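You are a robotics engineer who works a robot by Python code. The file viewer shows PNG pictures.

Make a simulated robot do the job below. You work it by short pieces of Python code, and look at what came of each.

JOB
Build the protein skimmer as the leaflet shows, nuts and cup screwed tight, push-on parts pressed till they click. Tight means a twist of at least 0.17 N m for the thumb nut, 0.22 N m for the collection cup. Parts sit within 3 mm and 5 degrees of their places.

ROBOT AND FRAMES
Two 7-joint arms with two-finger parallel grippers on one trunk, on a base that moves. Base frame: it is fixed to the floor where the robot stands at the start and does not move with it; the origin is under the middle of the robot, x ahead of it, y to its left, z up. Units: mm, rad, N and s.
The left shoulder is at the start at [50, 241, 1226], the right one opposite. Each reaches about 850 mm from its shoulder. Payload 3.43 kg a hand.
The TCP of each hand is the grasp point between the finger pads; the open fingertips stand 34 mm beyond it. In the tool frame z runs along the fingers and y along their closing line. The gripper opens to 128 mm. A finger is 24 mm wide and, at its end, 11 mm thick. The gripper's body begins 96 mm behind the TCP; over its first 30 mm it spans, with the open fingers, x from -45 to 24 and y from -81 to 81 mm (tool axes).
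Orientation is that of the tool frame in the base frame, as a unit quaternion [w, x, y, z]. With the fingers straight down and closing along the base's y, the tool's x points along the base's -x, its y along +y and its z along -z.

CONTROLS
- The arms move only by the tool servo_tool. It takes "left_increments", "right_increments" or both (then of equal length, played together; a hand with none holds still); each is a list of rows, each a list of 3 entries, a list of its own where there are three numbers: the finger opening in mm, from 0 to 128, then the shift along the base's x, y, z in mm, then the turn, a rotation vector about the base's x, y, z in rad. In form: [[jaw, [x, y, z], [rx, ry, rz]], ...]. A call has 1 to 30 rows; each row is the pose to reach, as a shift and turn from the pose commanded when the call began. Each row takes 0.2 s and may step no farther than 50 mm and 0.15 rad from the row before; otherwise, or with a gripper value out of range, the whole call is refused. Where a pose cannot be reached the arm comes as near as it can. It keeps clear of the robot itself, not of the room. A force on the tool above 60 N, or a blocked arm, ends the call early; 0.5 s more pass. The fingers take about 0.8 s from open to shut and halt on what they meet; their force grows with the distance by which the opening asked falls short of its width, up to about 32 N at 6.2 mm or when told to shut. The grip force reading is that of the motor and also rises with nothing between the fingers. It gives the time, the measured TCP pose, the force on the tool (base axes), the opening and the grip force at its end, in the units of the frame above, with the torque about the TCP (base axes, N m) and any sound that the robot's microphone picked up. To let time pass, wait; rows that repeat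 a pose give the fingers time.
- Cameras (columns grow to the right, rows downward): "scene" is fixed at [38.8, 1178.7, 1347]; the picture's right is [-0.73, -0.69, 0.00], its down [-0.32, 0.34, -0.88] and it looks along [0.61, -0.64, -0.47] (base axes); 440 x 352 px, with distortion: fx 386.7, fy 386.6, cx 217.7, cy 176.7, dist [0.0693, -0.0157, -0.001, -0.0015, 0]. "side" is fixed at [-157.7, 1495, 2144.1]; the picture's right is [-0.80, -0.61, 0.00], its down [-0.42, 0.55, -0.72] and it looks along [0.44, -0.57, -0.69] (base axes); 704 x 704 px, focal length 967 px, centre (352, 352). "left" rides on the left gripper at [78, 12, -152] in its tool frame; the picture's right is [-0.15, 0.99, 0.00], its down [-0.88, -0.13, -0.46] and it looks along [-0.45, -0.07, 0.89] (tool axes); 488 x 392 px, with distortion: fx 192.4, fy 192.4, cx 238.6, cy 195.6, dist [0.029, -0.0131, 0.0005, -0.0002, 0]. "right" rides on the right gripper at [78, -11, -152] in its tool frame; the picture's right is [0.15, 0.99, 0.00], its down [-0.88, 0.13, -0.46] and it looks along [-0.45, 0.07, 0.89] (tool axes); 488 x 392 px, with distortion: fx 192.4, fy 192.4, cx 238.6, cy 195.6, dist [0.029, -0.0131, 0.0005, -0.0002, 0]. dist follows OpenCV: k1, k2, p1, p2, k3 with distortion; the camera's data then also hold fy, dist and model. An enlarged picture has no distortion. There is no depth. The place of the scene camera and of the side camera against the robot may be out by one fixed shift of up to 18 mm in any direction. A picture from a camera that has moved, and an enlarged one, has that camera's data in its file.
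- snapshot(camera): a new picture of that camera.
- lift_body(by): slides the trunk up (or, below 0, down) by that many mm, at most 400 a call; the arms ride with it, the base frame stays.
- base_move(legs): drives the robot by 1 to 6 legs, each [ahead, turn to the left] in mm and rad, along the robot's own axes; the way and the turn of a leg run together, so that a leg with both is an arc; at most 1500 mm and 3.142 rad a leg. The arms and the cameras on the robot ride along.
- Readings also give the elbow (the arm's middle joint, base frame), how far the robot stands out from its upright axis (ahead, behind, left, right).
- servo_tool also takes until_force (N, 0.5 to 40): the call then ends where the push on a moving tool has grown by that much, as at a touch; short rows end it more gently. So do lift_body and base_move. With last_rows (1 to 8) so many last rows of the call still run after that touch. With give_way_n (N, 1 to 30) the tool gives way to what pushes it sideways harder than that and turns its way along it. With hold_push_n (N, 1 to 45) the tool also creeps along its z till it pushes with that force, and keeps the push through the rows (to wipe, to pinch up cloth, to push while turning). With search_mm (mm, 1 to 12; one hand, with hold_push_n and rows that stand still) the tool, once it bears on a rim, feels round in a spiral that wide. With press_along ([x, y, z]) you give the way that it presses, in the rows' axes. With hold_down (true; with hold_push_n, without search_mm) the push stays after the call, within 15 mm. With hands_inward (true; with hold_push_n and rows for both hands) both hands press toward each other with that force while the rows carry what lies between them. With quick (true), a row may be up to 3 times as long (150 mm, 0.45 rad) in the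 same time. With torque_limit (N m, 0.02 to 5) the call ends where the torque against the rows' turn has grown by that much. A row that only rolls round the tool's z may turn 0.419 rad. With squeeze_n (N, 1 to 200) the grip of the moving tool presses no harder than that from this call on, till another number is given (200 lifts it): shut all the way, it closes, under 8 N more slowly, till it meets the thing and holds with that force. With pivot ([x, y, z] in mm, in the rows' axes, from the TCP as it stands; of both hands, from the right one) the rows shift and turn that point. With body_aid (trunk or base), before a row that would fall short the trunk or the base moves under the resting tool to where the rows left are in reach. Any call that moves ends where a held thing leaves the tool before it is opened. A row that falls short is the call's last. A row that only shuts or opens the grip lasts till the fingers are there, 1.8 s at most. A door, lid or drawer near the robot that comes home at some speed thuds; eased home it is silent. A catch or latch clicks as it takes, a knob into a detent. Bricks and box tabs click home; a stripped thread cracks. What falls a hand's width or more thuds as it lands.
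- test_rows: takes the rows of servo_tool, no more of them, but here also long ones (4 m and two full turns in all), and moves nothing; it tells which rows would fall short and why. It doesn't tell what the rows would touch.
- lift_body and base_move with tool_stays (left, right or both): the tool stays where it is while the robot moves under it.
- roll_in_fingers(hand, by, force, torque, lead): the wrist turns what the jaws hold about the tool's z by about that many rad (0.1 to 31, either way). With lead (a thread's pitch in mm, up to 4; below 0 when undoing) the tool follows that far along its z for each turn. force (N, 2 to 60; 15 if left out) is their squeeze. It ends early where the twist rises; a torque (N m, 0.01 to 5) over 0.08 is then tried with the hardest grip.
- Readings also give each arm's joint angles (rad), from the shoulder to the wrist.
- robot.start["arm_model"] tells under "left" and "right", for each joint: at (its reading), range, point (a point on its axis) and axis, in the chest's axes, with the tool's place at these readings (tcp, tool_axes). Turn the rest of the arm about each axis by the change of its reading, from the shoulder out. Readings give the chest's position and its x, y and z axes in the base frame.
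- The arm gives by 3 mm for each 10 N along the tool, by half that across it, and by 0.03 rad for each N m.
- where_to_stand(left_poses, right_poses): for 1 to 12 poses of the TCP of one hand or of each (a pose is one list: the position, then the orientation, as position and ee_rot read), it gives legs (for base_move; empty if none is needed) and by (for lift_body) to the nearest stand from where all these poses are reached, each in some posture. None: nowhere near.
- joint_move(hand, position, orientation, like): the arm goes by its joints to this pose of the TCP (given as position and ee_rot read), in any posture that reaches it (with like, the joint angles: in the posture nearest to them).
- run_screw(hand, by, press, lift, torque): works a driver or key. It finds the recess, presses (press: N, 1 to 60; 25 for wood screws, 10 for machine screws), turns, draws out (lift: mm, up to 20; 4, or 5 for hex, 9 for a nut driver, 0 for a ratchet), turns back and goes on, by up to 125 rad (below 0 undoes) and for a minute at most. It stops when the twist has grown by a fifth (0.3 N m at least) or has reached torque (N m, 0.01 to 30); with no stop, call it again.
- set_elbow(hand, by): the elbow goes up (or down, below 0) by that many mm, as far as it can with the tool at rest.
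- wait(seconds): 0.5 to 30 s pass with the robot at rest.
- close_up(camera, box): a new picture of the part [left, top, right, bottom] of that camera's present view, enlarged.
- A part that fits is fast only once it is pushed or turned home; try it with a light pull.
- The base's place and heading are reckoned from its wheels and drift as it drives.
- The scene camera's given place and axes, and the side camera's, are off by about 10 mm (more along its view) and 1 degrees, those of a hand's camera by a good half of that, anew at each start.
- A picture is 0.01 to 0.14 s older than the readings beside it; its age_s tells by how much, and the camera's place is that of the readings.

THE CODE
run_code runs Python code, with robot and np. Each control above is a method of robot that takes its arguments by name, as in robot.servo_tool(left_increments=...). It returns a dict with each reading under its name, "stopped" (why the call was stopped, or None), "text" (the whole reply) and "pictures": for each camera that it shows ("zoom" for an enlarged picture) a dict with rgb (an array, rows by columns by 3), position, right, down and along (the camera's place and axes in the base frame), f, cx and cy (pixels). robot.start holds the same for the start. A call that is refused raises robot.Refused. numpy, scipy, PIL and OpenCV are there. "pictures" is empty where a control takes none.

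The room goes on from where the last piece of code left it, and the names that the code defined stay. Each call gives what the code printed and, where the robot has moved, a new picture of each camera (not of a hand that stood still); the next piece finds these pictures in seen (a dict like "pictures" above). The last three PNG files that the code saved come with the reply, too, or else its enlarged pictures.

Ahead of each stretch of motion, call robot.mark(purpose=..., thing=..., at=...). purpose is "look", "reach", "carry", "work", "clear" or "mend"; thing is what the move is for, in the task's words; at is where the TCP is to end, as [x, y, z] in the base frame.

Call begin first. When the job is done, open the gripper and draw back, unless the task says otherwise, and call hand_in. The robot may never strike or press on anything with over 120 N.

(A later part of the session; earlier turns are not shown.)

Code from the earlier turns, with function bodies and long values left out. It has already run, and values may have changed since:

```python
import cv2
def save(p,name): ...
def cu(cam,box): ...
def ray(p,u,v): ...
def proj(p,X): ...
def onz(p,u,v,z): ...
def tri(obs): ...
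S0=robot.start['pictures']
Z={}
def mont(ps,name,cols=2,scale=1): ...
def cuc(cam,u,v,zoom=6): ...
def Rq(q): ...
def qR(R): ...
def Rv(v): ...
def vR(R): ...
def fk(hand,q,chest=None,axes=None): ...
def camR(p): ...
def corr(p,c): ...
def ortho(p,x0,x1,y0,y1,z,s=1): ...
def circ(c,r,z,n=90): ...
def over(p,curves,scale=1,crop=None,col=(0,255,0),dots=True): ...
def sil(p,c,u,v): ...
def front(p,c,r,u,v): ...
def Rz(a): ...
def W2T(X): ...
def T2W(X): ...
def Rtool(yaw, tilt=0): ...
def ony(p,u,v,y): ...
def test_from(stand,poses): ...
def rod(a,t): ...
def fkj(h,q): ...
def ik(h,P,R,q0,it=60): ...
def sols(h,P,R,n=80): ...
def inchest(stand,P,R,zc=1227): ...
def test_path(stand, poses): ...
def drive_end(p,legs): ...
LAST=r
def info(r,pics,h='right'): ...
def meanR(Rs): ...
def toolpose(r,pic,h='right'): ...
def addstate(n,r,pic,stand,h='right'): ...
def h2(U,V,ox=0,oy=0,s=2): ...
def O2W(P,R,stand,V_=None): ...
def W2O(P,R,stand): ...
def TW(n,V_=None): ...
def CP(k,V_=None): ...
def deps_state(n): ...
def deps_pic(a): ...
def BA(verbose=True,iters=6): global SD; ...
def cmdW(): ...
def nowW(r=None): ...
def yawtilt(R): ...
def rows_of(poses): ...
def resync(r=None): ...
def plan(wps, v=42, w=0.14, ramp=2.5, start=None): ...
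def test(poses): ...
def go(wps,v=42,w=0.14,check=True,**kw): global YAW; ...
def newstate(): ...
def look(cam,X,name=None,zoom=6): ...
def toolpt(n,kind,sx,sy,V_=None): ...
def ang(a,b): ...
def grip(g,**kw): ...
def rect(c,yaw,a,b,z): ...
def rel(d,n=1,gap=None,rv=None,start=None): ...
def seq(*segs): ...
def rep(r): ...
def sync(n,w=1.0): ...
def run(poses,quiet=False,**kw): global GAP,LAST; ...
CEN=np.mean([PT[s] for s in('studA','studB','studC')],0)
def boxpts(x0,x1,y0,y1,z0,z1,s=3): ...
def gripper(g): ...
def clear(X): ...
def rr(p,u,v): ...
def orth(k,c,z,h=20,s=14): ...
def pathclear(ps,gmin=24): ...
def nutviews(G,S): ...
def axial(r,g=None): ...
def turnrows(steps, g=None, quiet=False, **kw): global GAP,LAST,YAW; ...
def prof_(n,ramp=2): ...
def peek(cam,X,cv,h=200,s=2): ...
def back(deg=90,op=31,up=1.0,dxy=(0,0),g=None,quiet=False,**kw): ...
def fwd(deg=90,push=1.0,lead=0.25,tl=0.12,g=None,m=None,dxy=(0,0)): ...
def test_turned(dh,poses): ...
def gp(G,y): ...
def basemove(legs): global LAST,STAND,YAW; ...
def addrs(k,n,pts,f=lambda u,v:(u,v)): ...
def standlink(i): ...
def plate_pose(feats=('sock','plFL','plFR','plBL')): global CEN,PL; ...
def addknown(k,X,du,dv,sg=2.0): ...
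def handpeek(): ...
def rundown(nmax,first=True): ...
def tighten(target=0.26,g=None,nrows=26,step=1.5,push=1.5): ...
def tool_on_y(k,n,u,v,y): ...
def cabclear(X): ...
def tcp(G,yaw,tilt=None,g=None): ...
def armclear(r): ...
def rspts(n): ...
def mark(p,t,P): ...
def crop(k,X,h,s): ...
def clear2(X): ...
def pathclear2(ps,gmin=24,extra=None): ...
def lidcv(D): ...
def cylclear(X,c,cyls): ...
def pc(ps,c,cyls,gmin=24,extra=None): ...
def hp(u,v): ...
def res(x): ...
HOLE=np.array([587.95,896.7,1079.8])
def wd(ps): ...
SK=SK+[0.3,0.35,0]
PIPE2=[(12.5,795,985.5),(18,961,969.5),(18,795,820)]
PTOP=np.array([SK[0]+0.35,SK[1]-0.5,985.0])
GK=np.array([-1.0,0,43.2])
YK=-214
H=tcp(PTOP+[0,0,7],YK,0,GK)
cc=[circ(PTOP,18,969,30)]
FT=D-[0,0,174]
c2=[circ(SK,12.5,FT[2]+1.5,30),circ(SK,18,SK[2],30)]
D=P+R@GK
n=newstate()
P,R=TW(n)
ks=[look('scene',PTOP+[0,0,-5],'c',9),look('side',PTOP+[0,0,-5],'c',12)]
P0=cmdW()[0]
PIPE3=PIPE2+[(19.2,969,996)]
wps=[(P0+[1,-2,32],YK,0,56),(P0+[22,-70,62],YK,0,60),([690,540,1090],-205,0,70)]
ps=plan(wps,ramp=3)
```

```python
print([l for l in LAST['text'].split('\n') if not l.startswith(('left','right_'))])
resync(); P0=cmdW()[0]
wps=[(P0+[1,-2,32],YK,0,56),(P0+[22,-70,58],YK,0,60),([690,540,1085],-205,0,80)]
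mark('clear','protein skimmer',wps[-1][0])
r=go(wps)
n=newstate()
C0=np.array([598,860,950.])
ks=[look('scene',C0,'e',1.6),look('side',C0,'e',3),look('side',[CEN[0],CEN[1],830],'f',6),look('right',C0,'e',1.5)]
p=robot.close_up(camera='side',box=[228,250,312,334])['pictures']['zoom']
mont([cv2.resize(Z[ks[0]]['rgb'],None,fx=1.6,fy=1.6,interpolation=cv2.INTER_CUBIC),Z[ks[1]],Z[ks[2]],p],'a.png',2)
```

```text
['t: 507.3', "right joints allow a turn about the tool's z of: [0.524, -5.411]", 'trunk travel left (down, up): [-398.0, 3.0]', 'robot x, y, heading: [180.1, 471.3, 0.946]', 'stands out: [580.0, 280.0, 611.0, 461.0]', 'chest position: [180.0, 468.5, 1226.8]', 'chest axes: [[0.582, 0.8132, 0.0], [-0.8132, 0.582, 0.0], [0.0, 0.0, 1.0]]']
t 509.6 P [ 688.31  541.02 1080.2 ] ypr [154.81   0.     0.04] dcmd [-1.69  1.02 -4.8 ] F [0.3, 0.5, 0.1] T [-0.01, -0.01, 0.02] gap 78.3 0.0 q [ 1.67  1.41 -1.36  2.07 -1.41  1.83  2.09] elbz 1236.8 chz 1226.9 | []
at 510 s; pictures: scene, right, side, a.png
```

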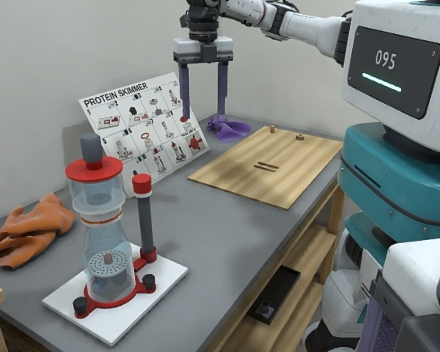

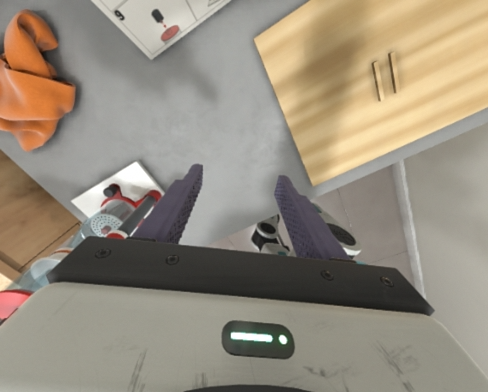

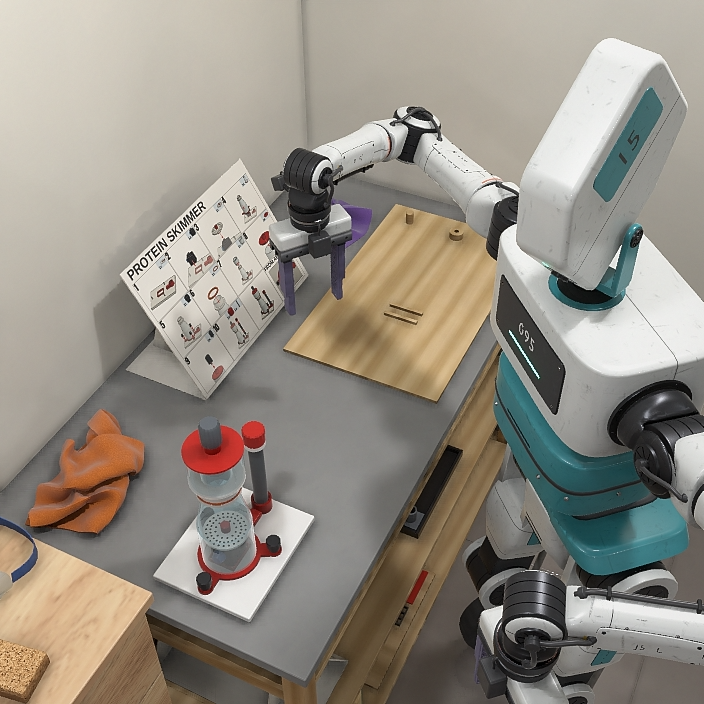

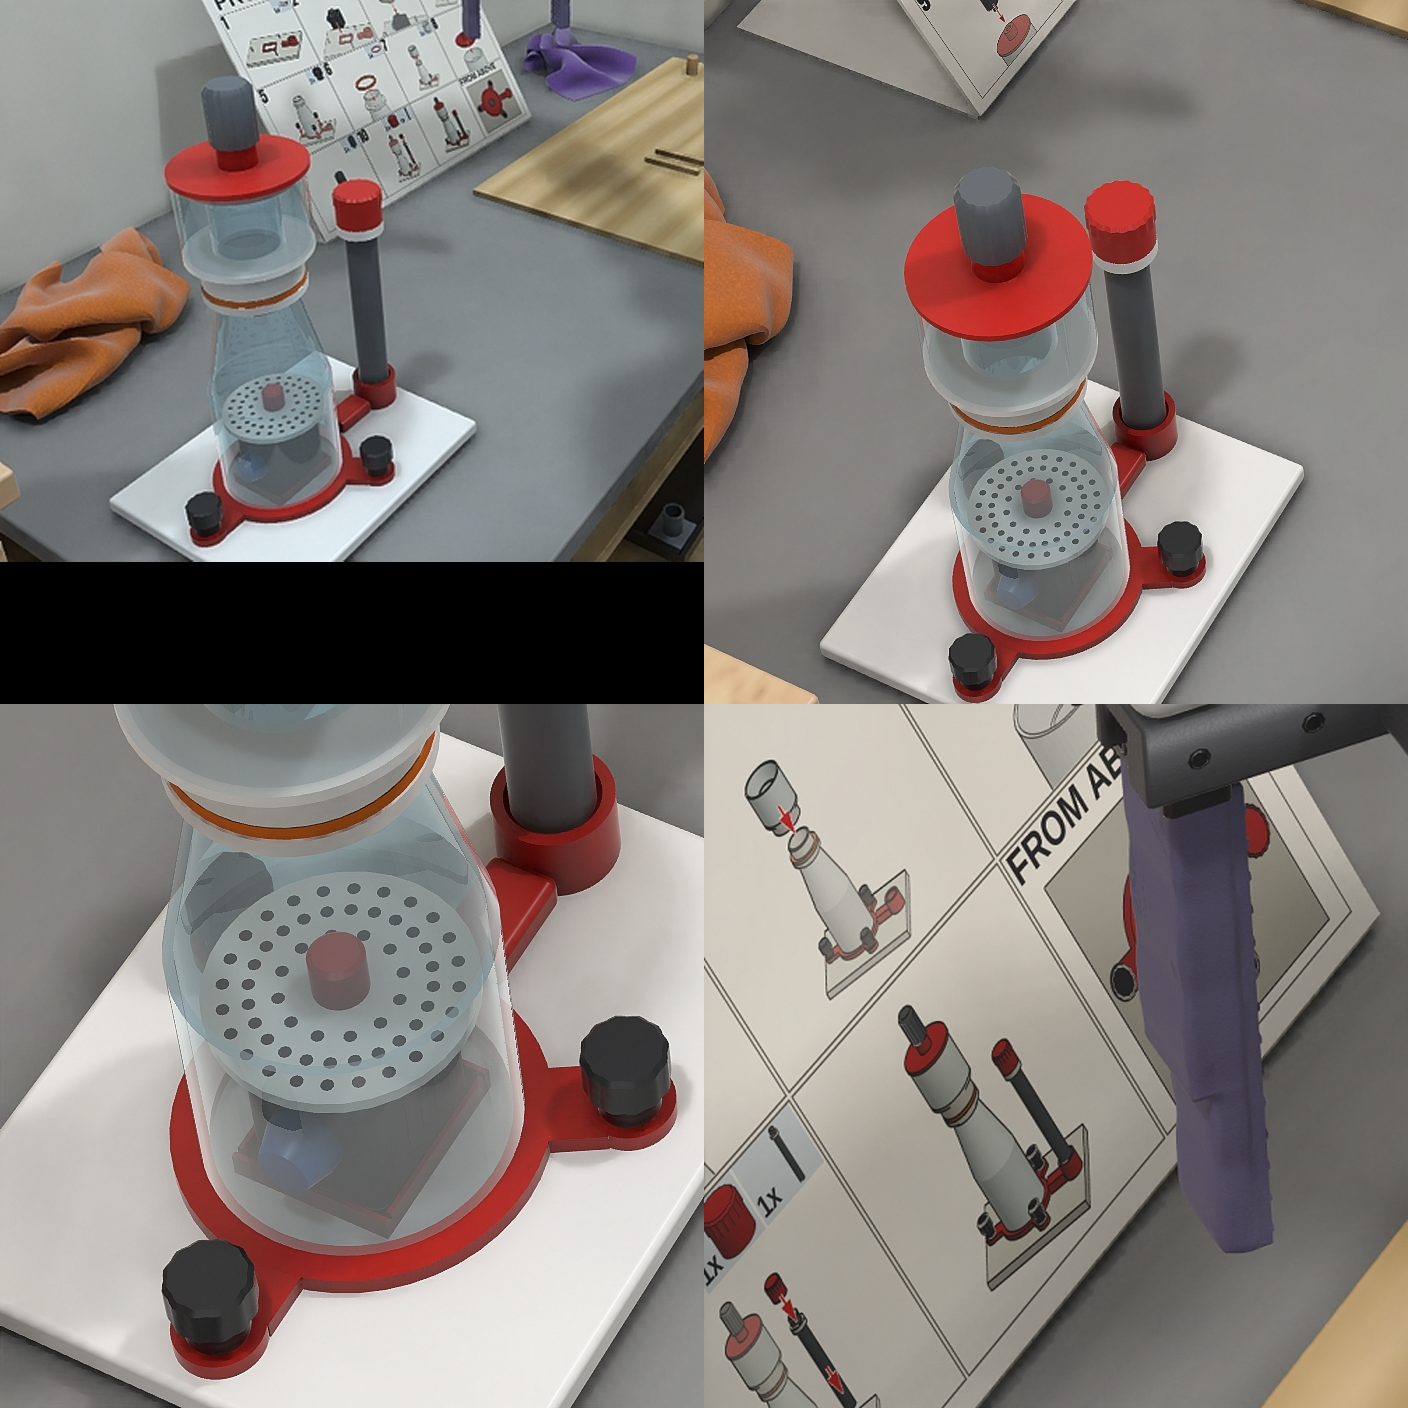

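```python
now=robot.snapshot(camera='side')['pictures']['side']
C1=np.array([597,860,1045.])
ks=[look('scene',C1,'z',3.6),look('side',C1,'z',6)]
cz=[circ(HOLE,45.6,1063.8,60),circ(HOLE,16,1079.8,24),circ(HOLE,12.7,1119.8,24),circ(PTOP,18,969,24),circ(PTOP,17.7,995.5,24)]
mont([S0['side'],now,over(CP(ks[0]),cz,1.6),over(CP(ks[1]),cz)],'a.png',2)
```

```text
at 510 s; pictures: a.png
```

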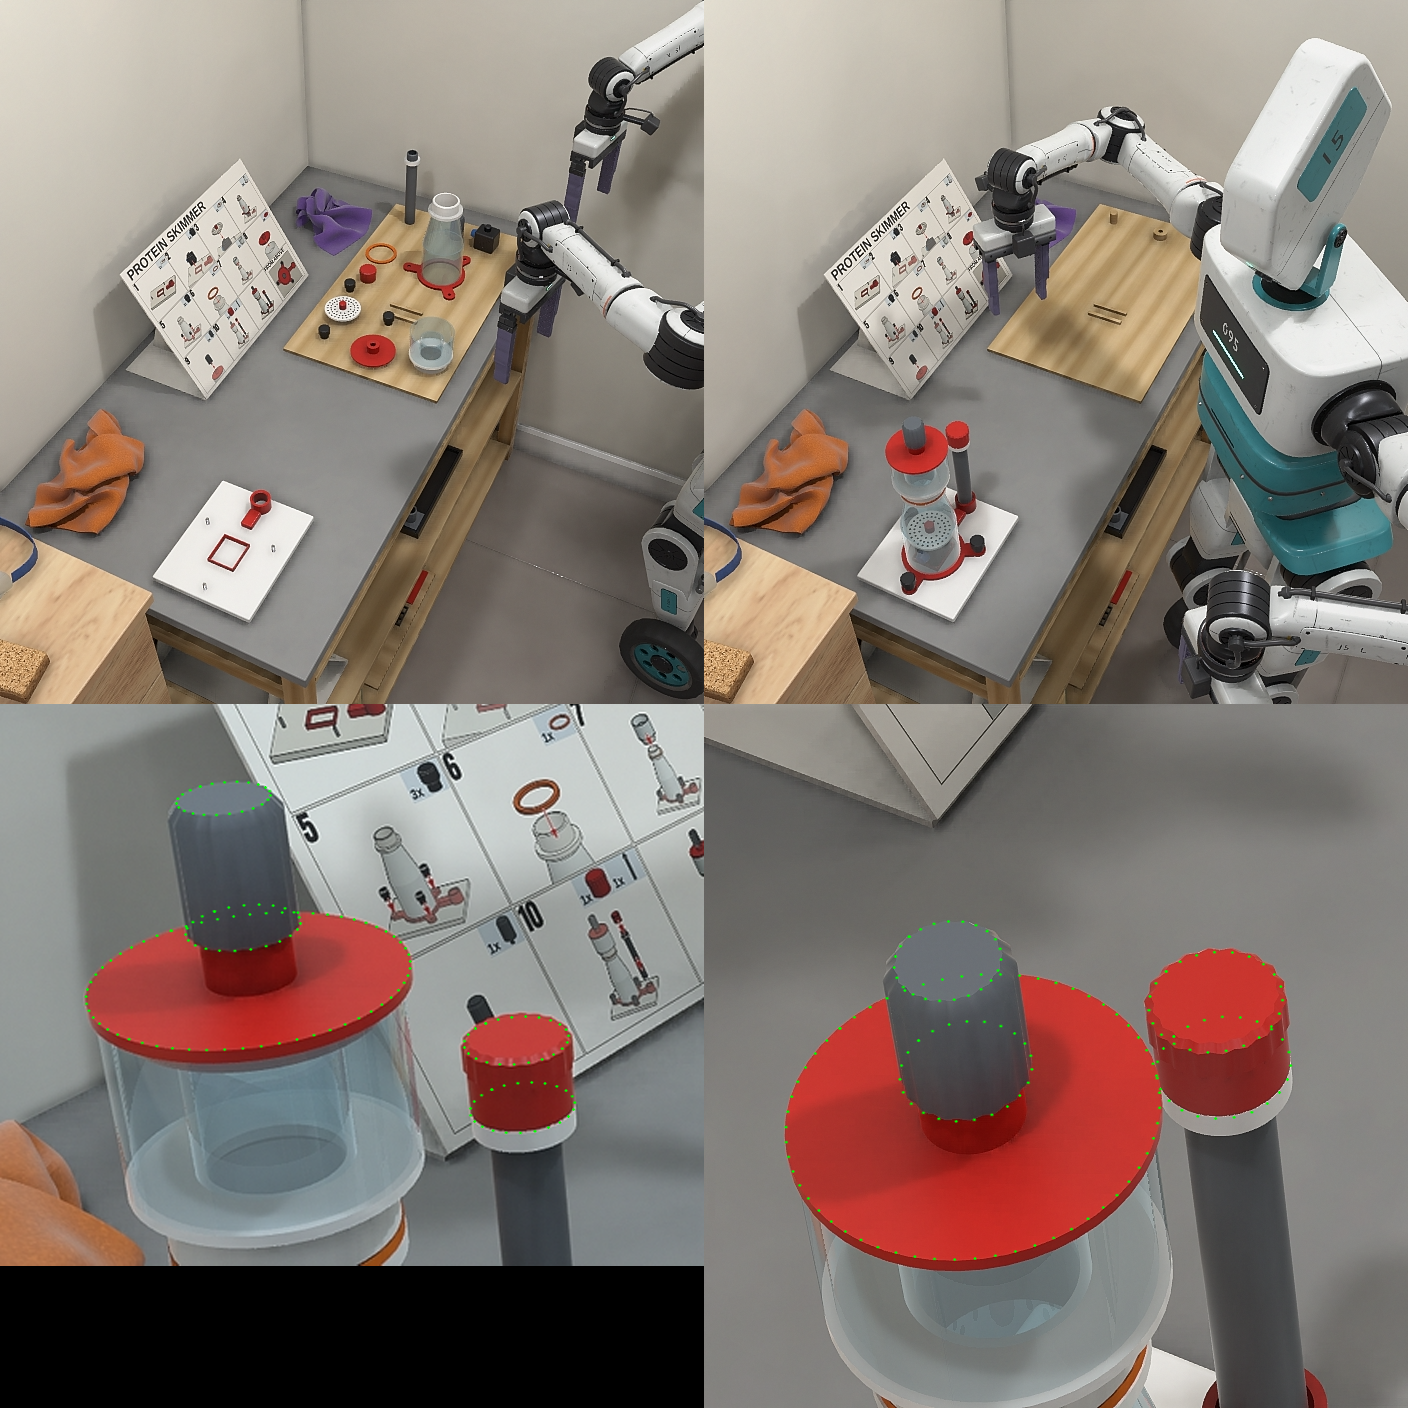

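Request:
hand_in()

```text
Handed in.
```

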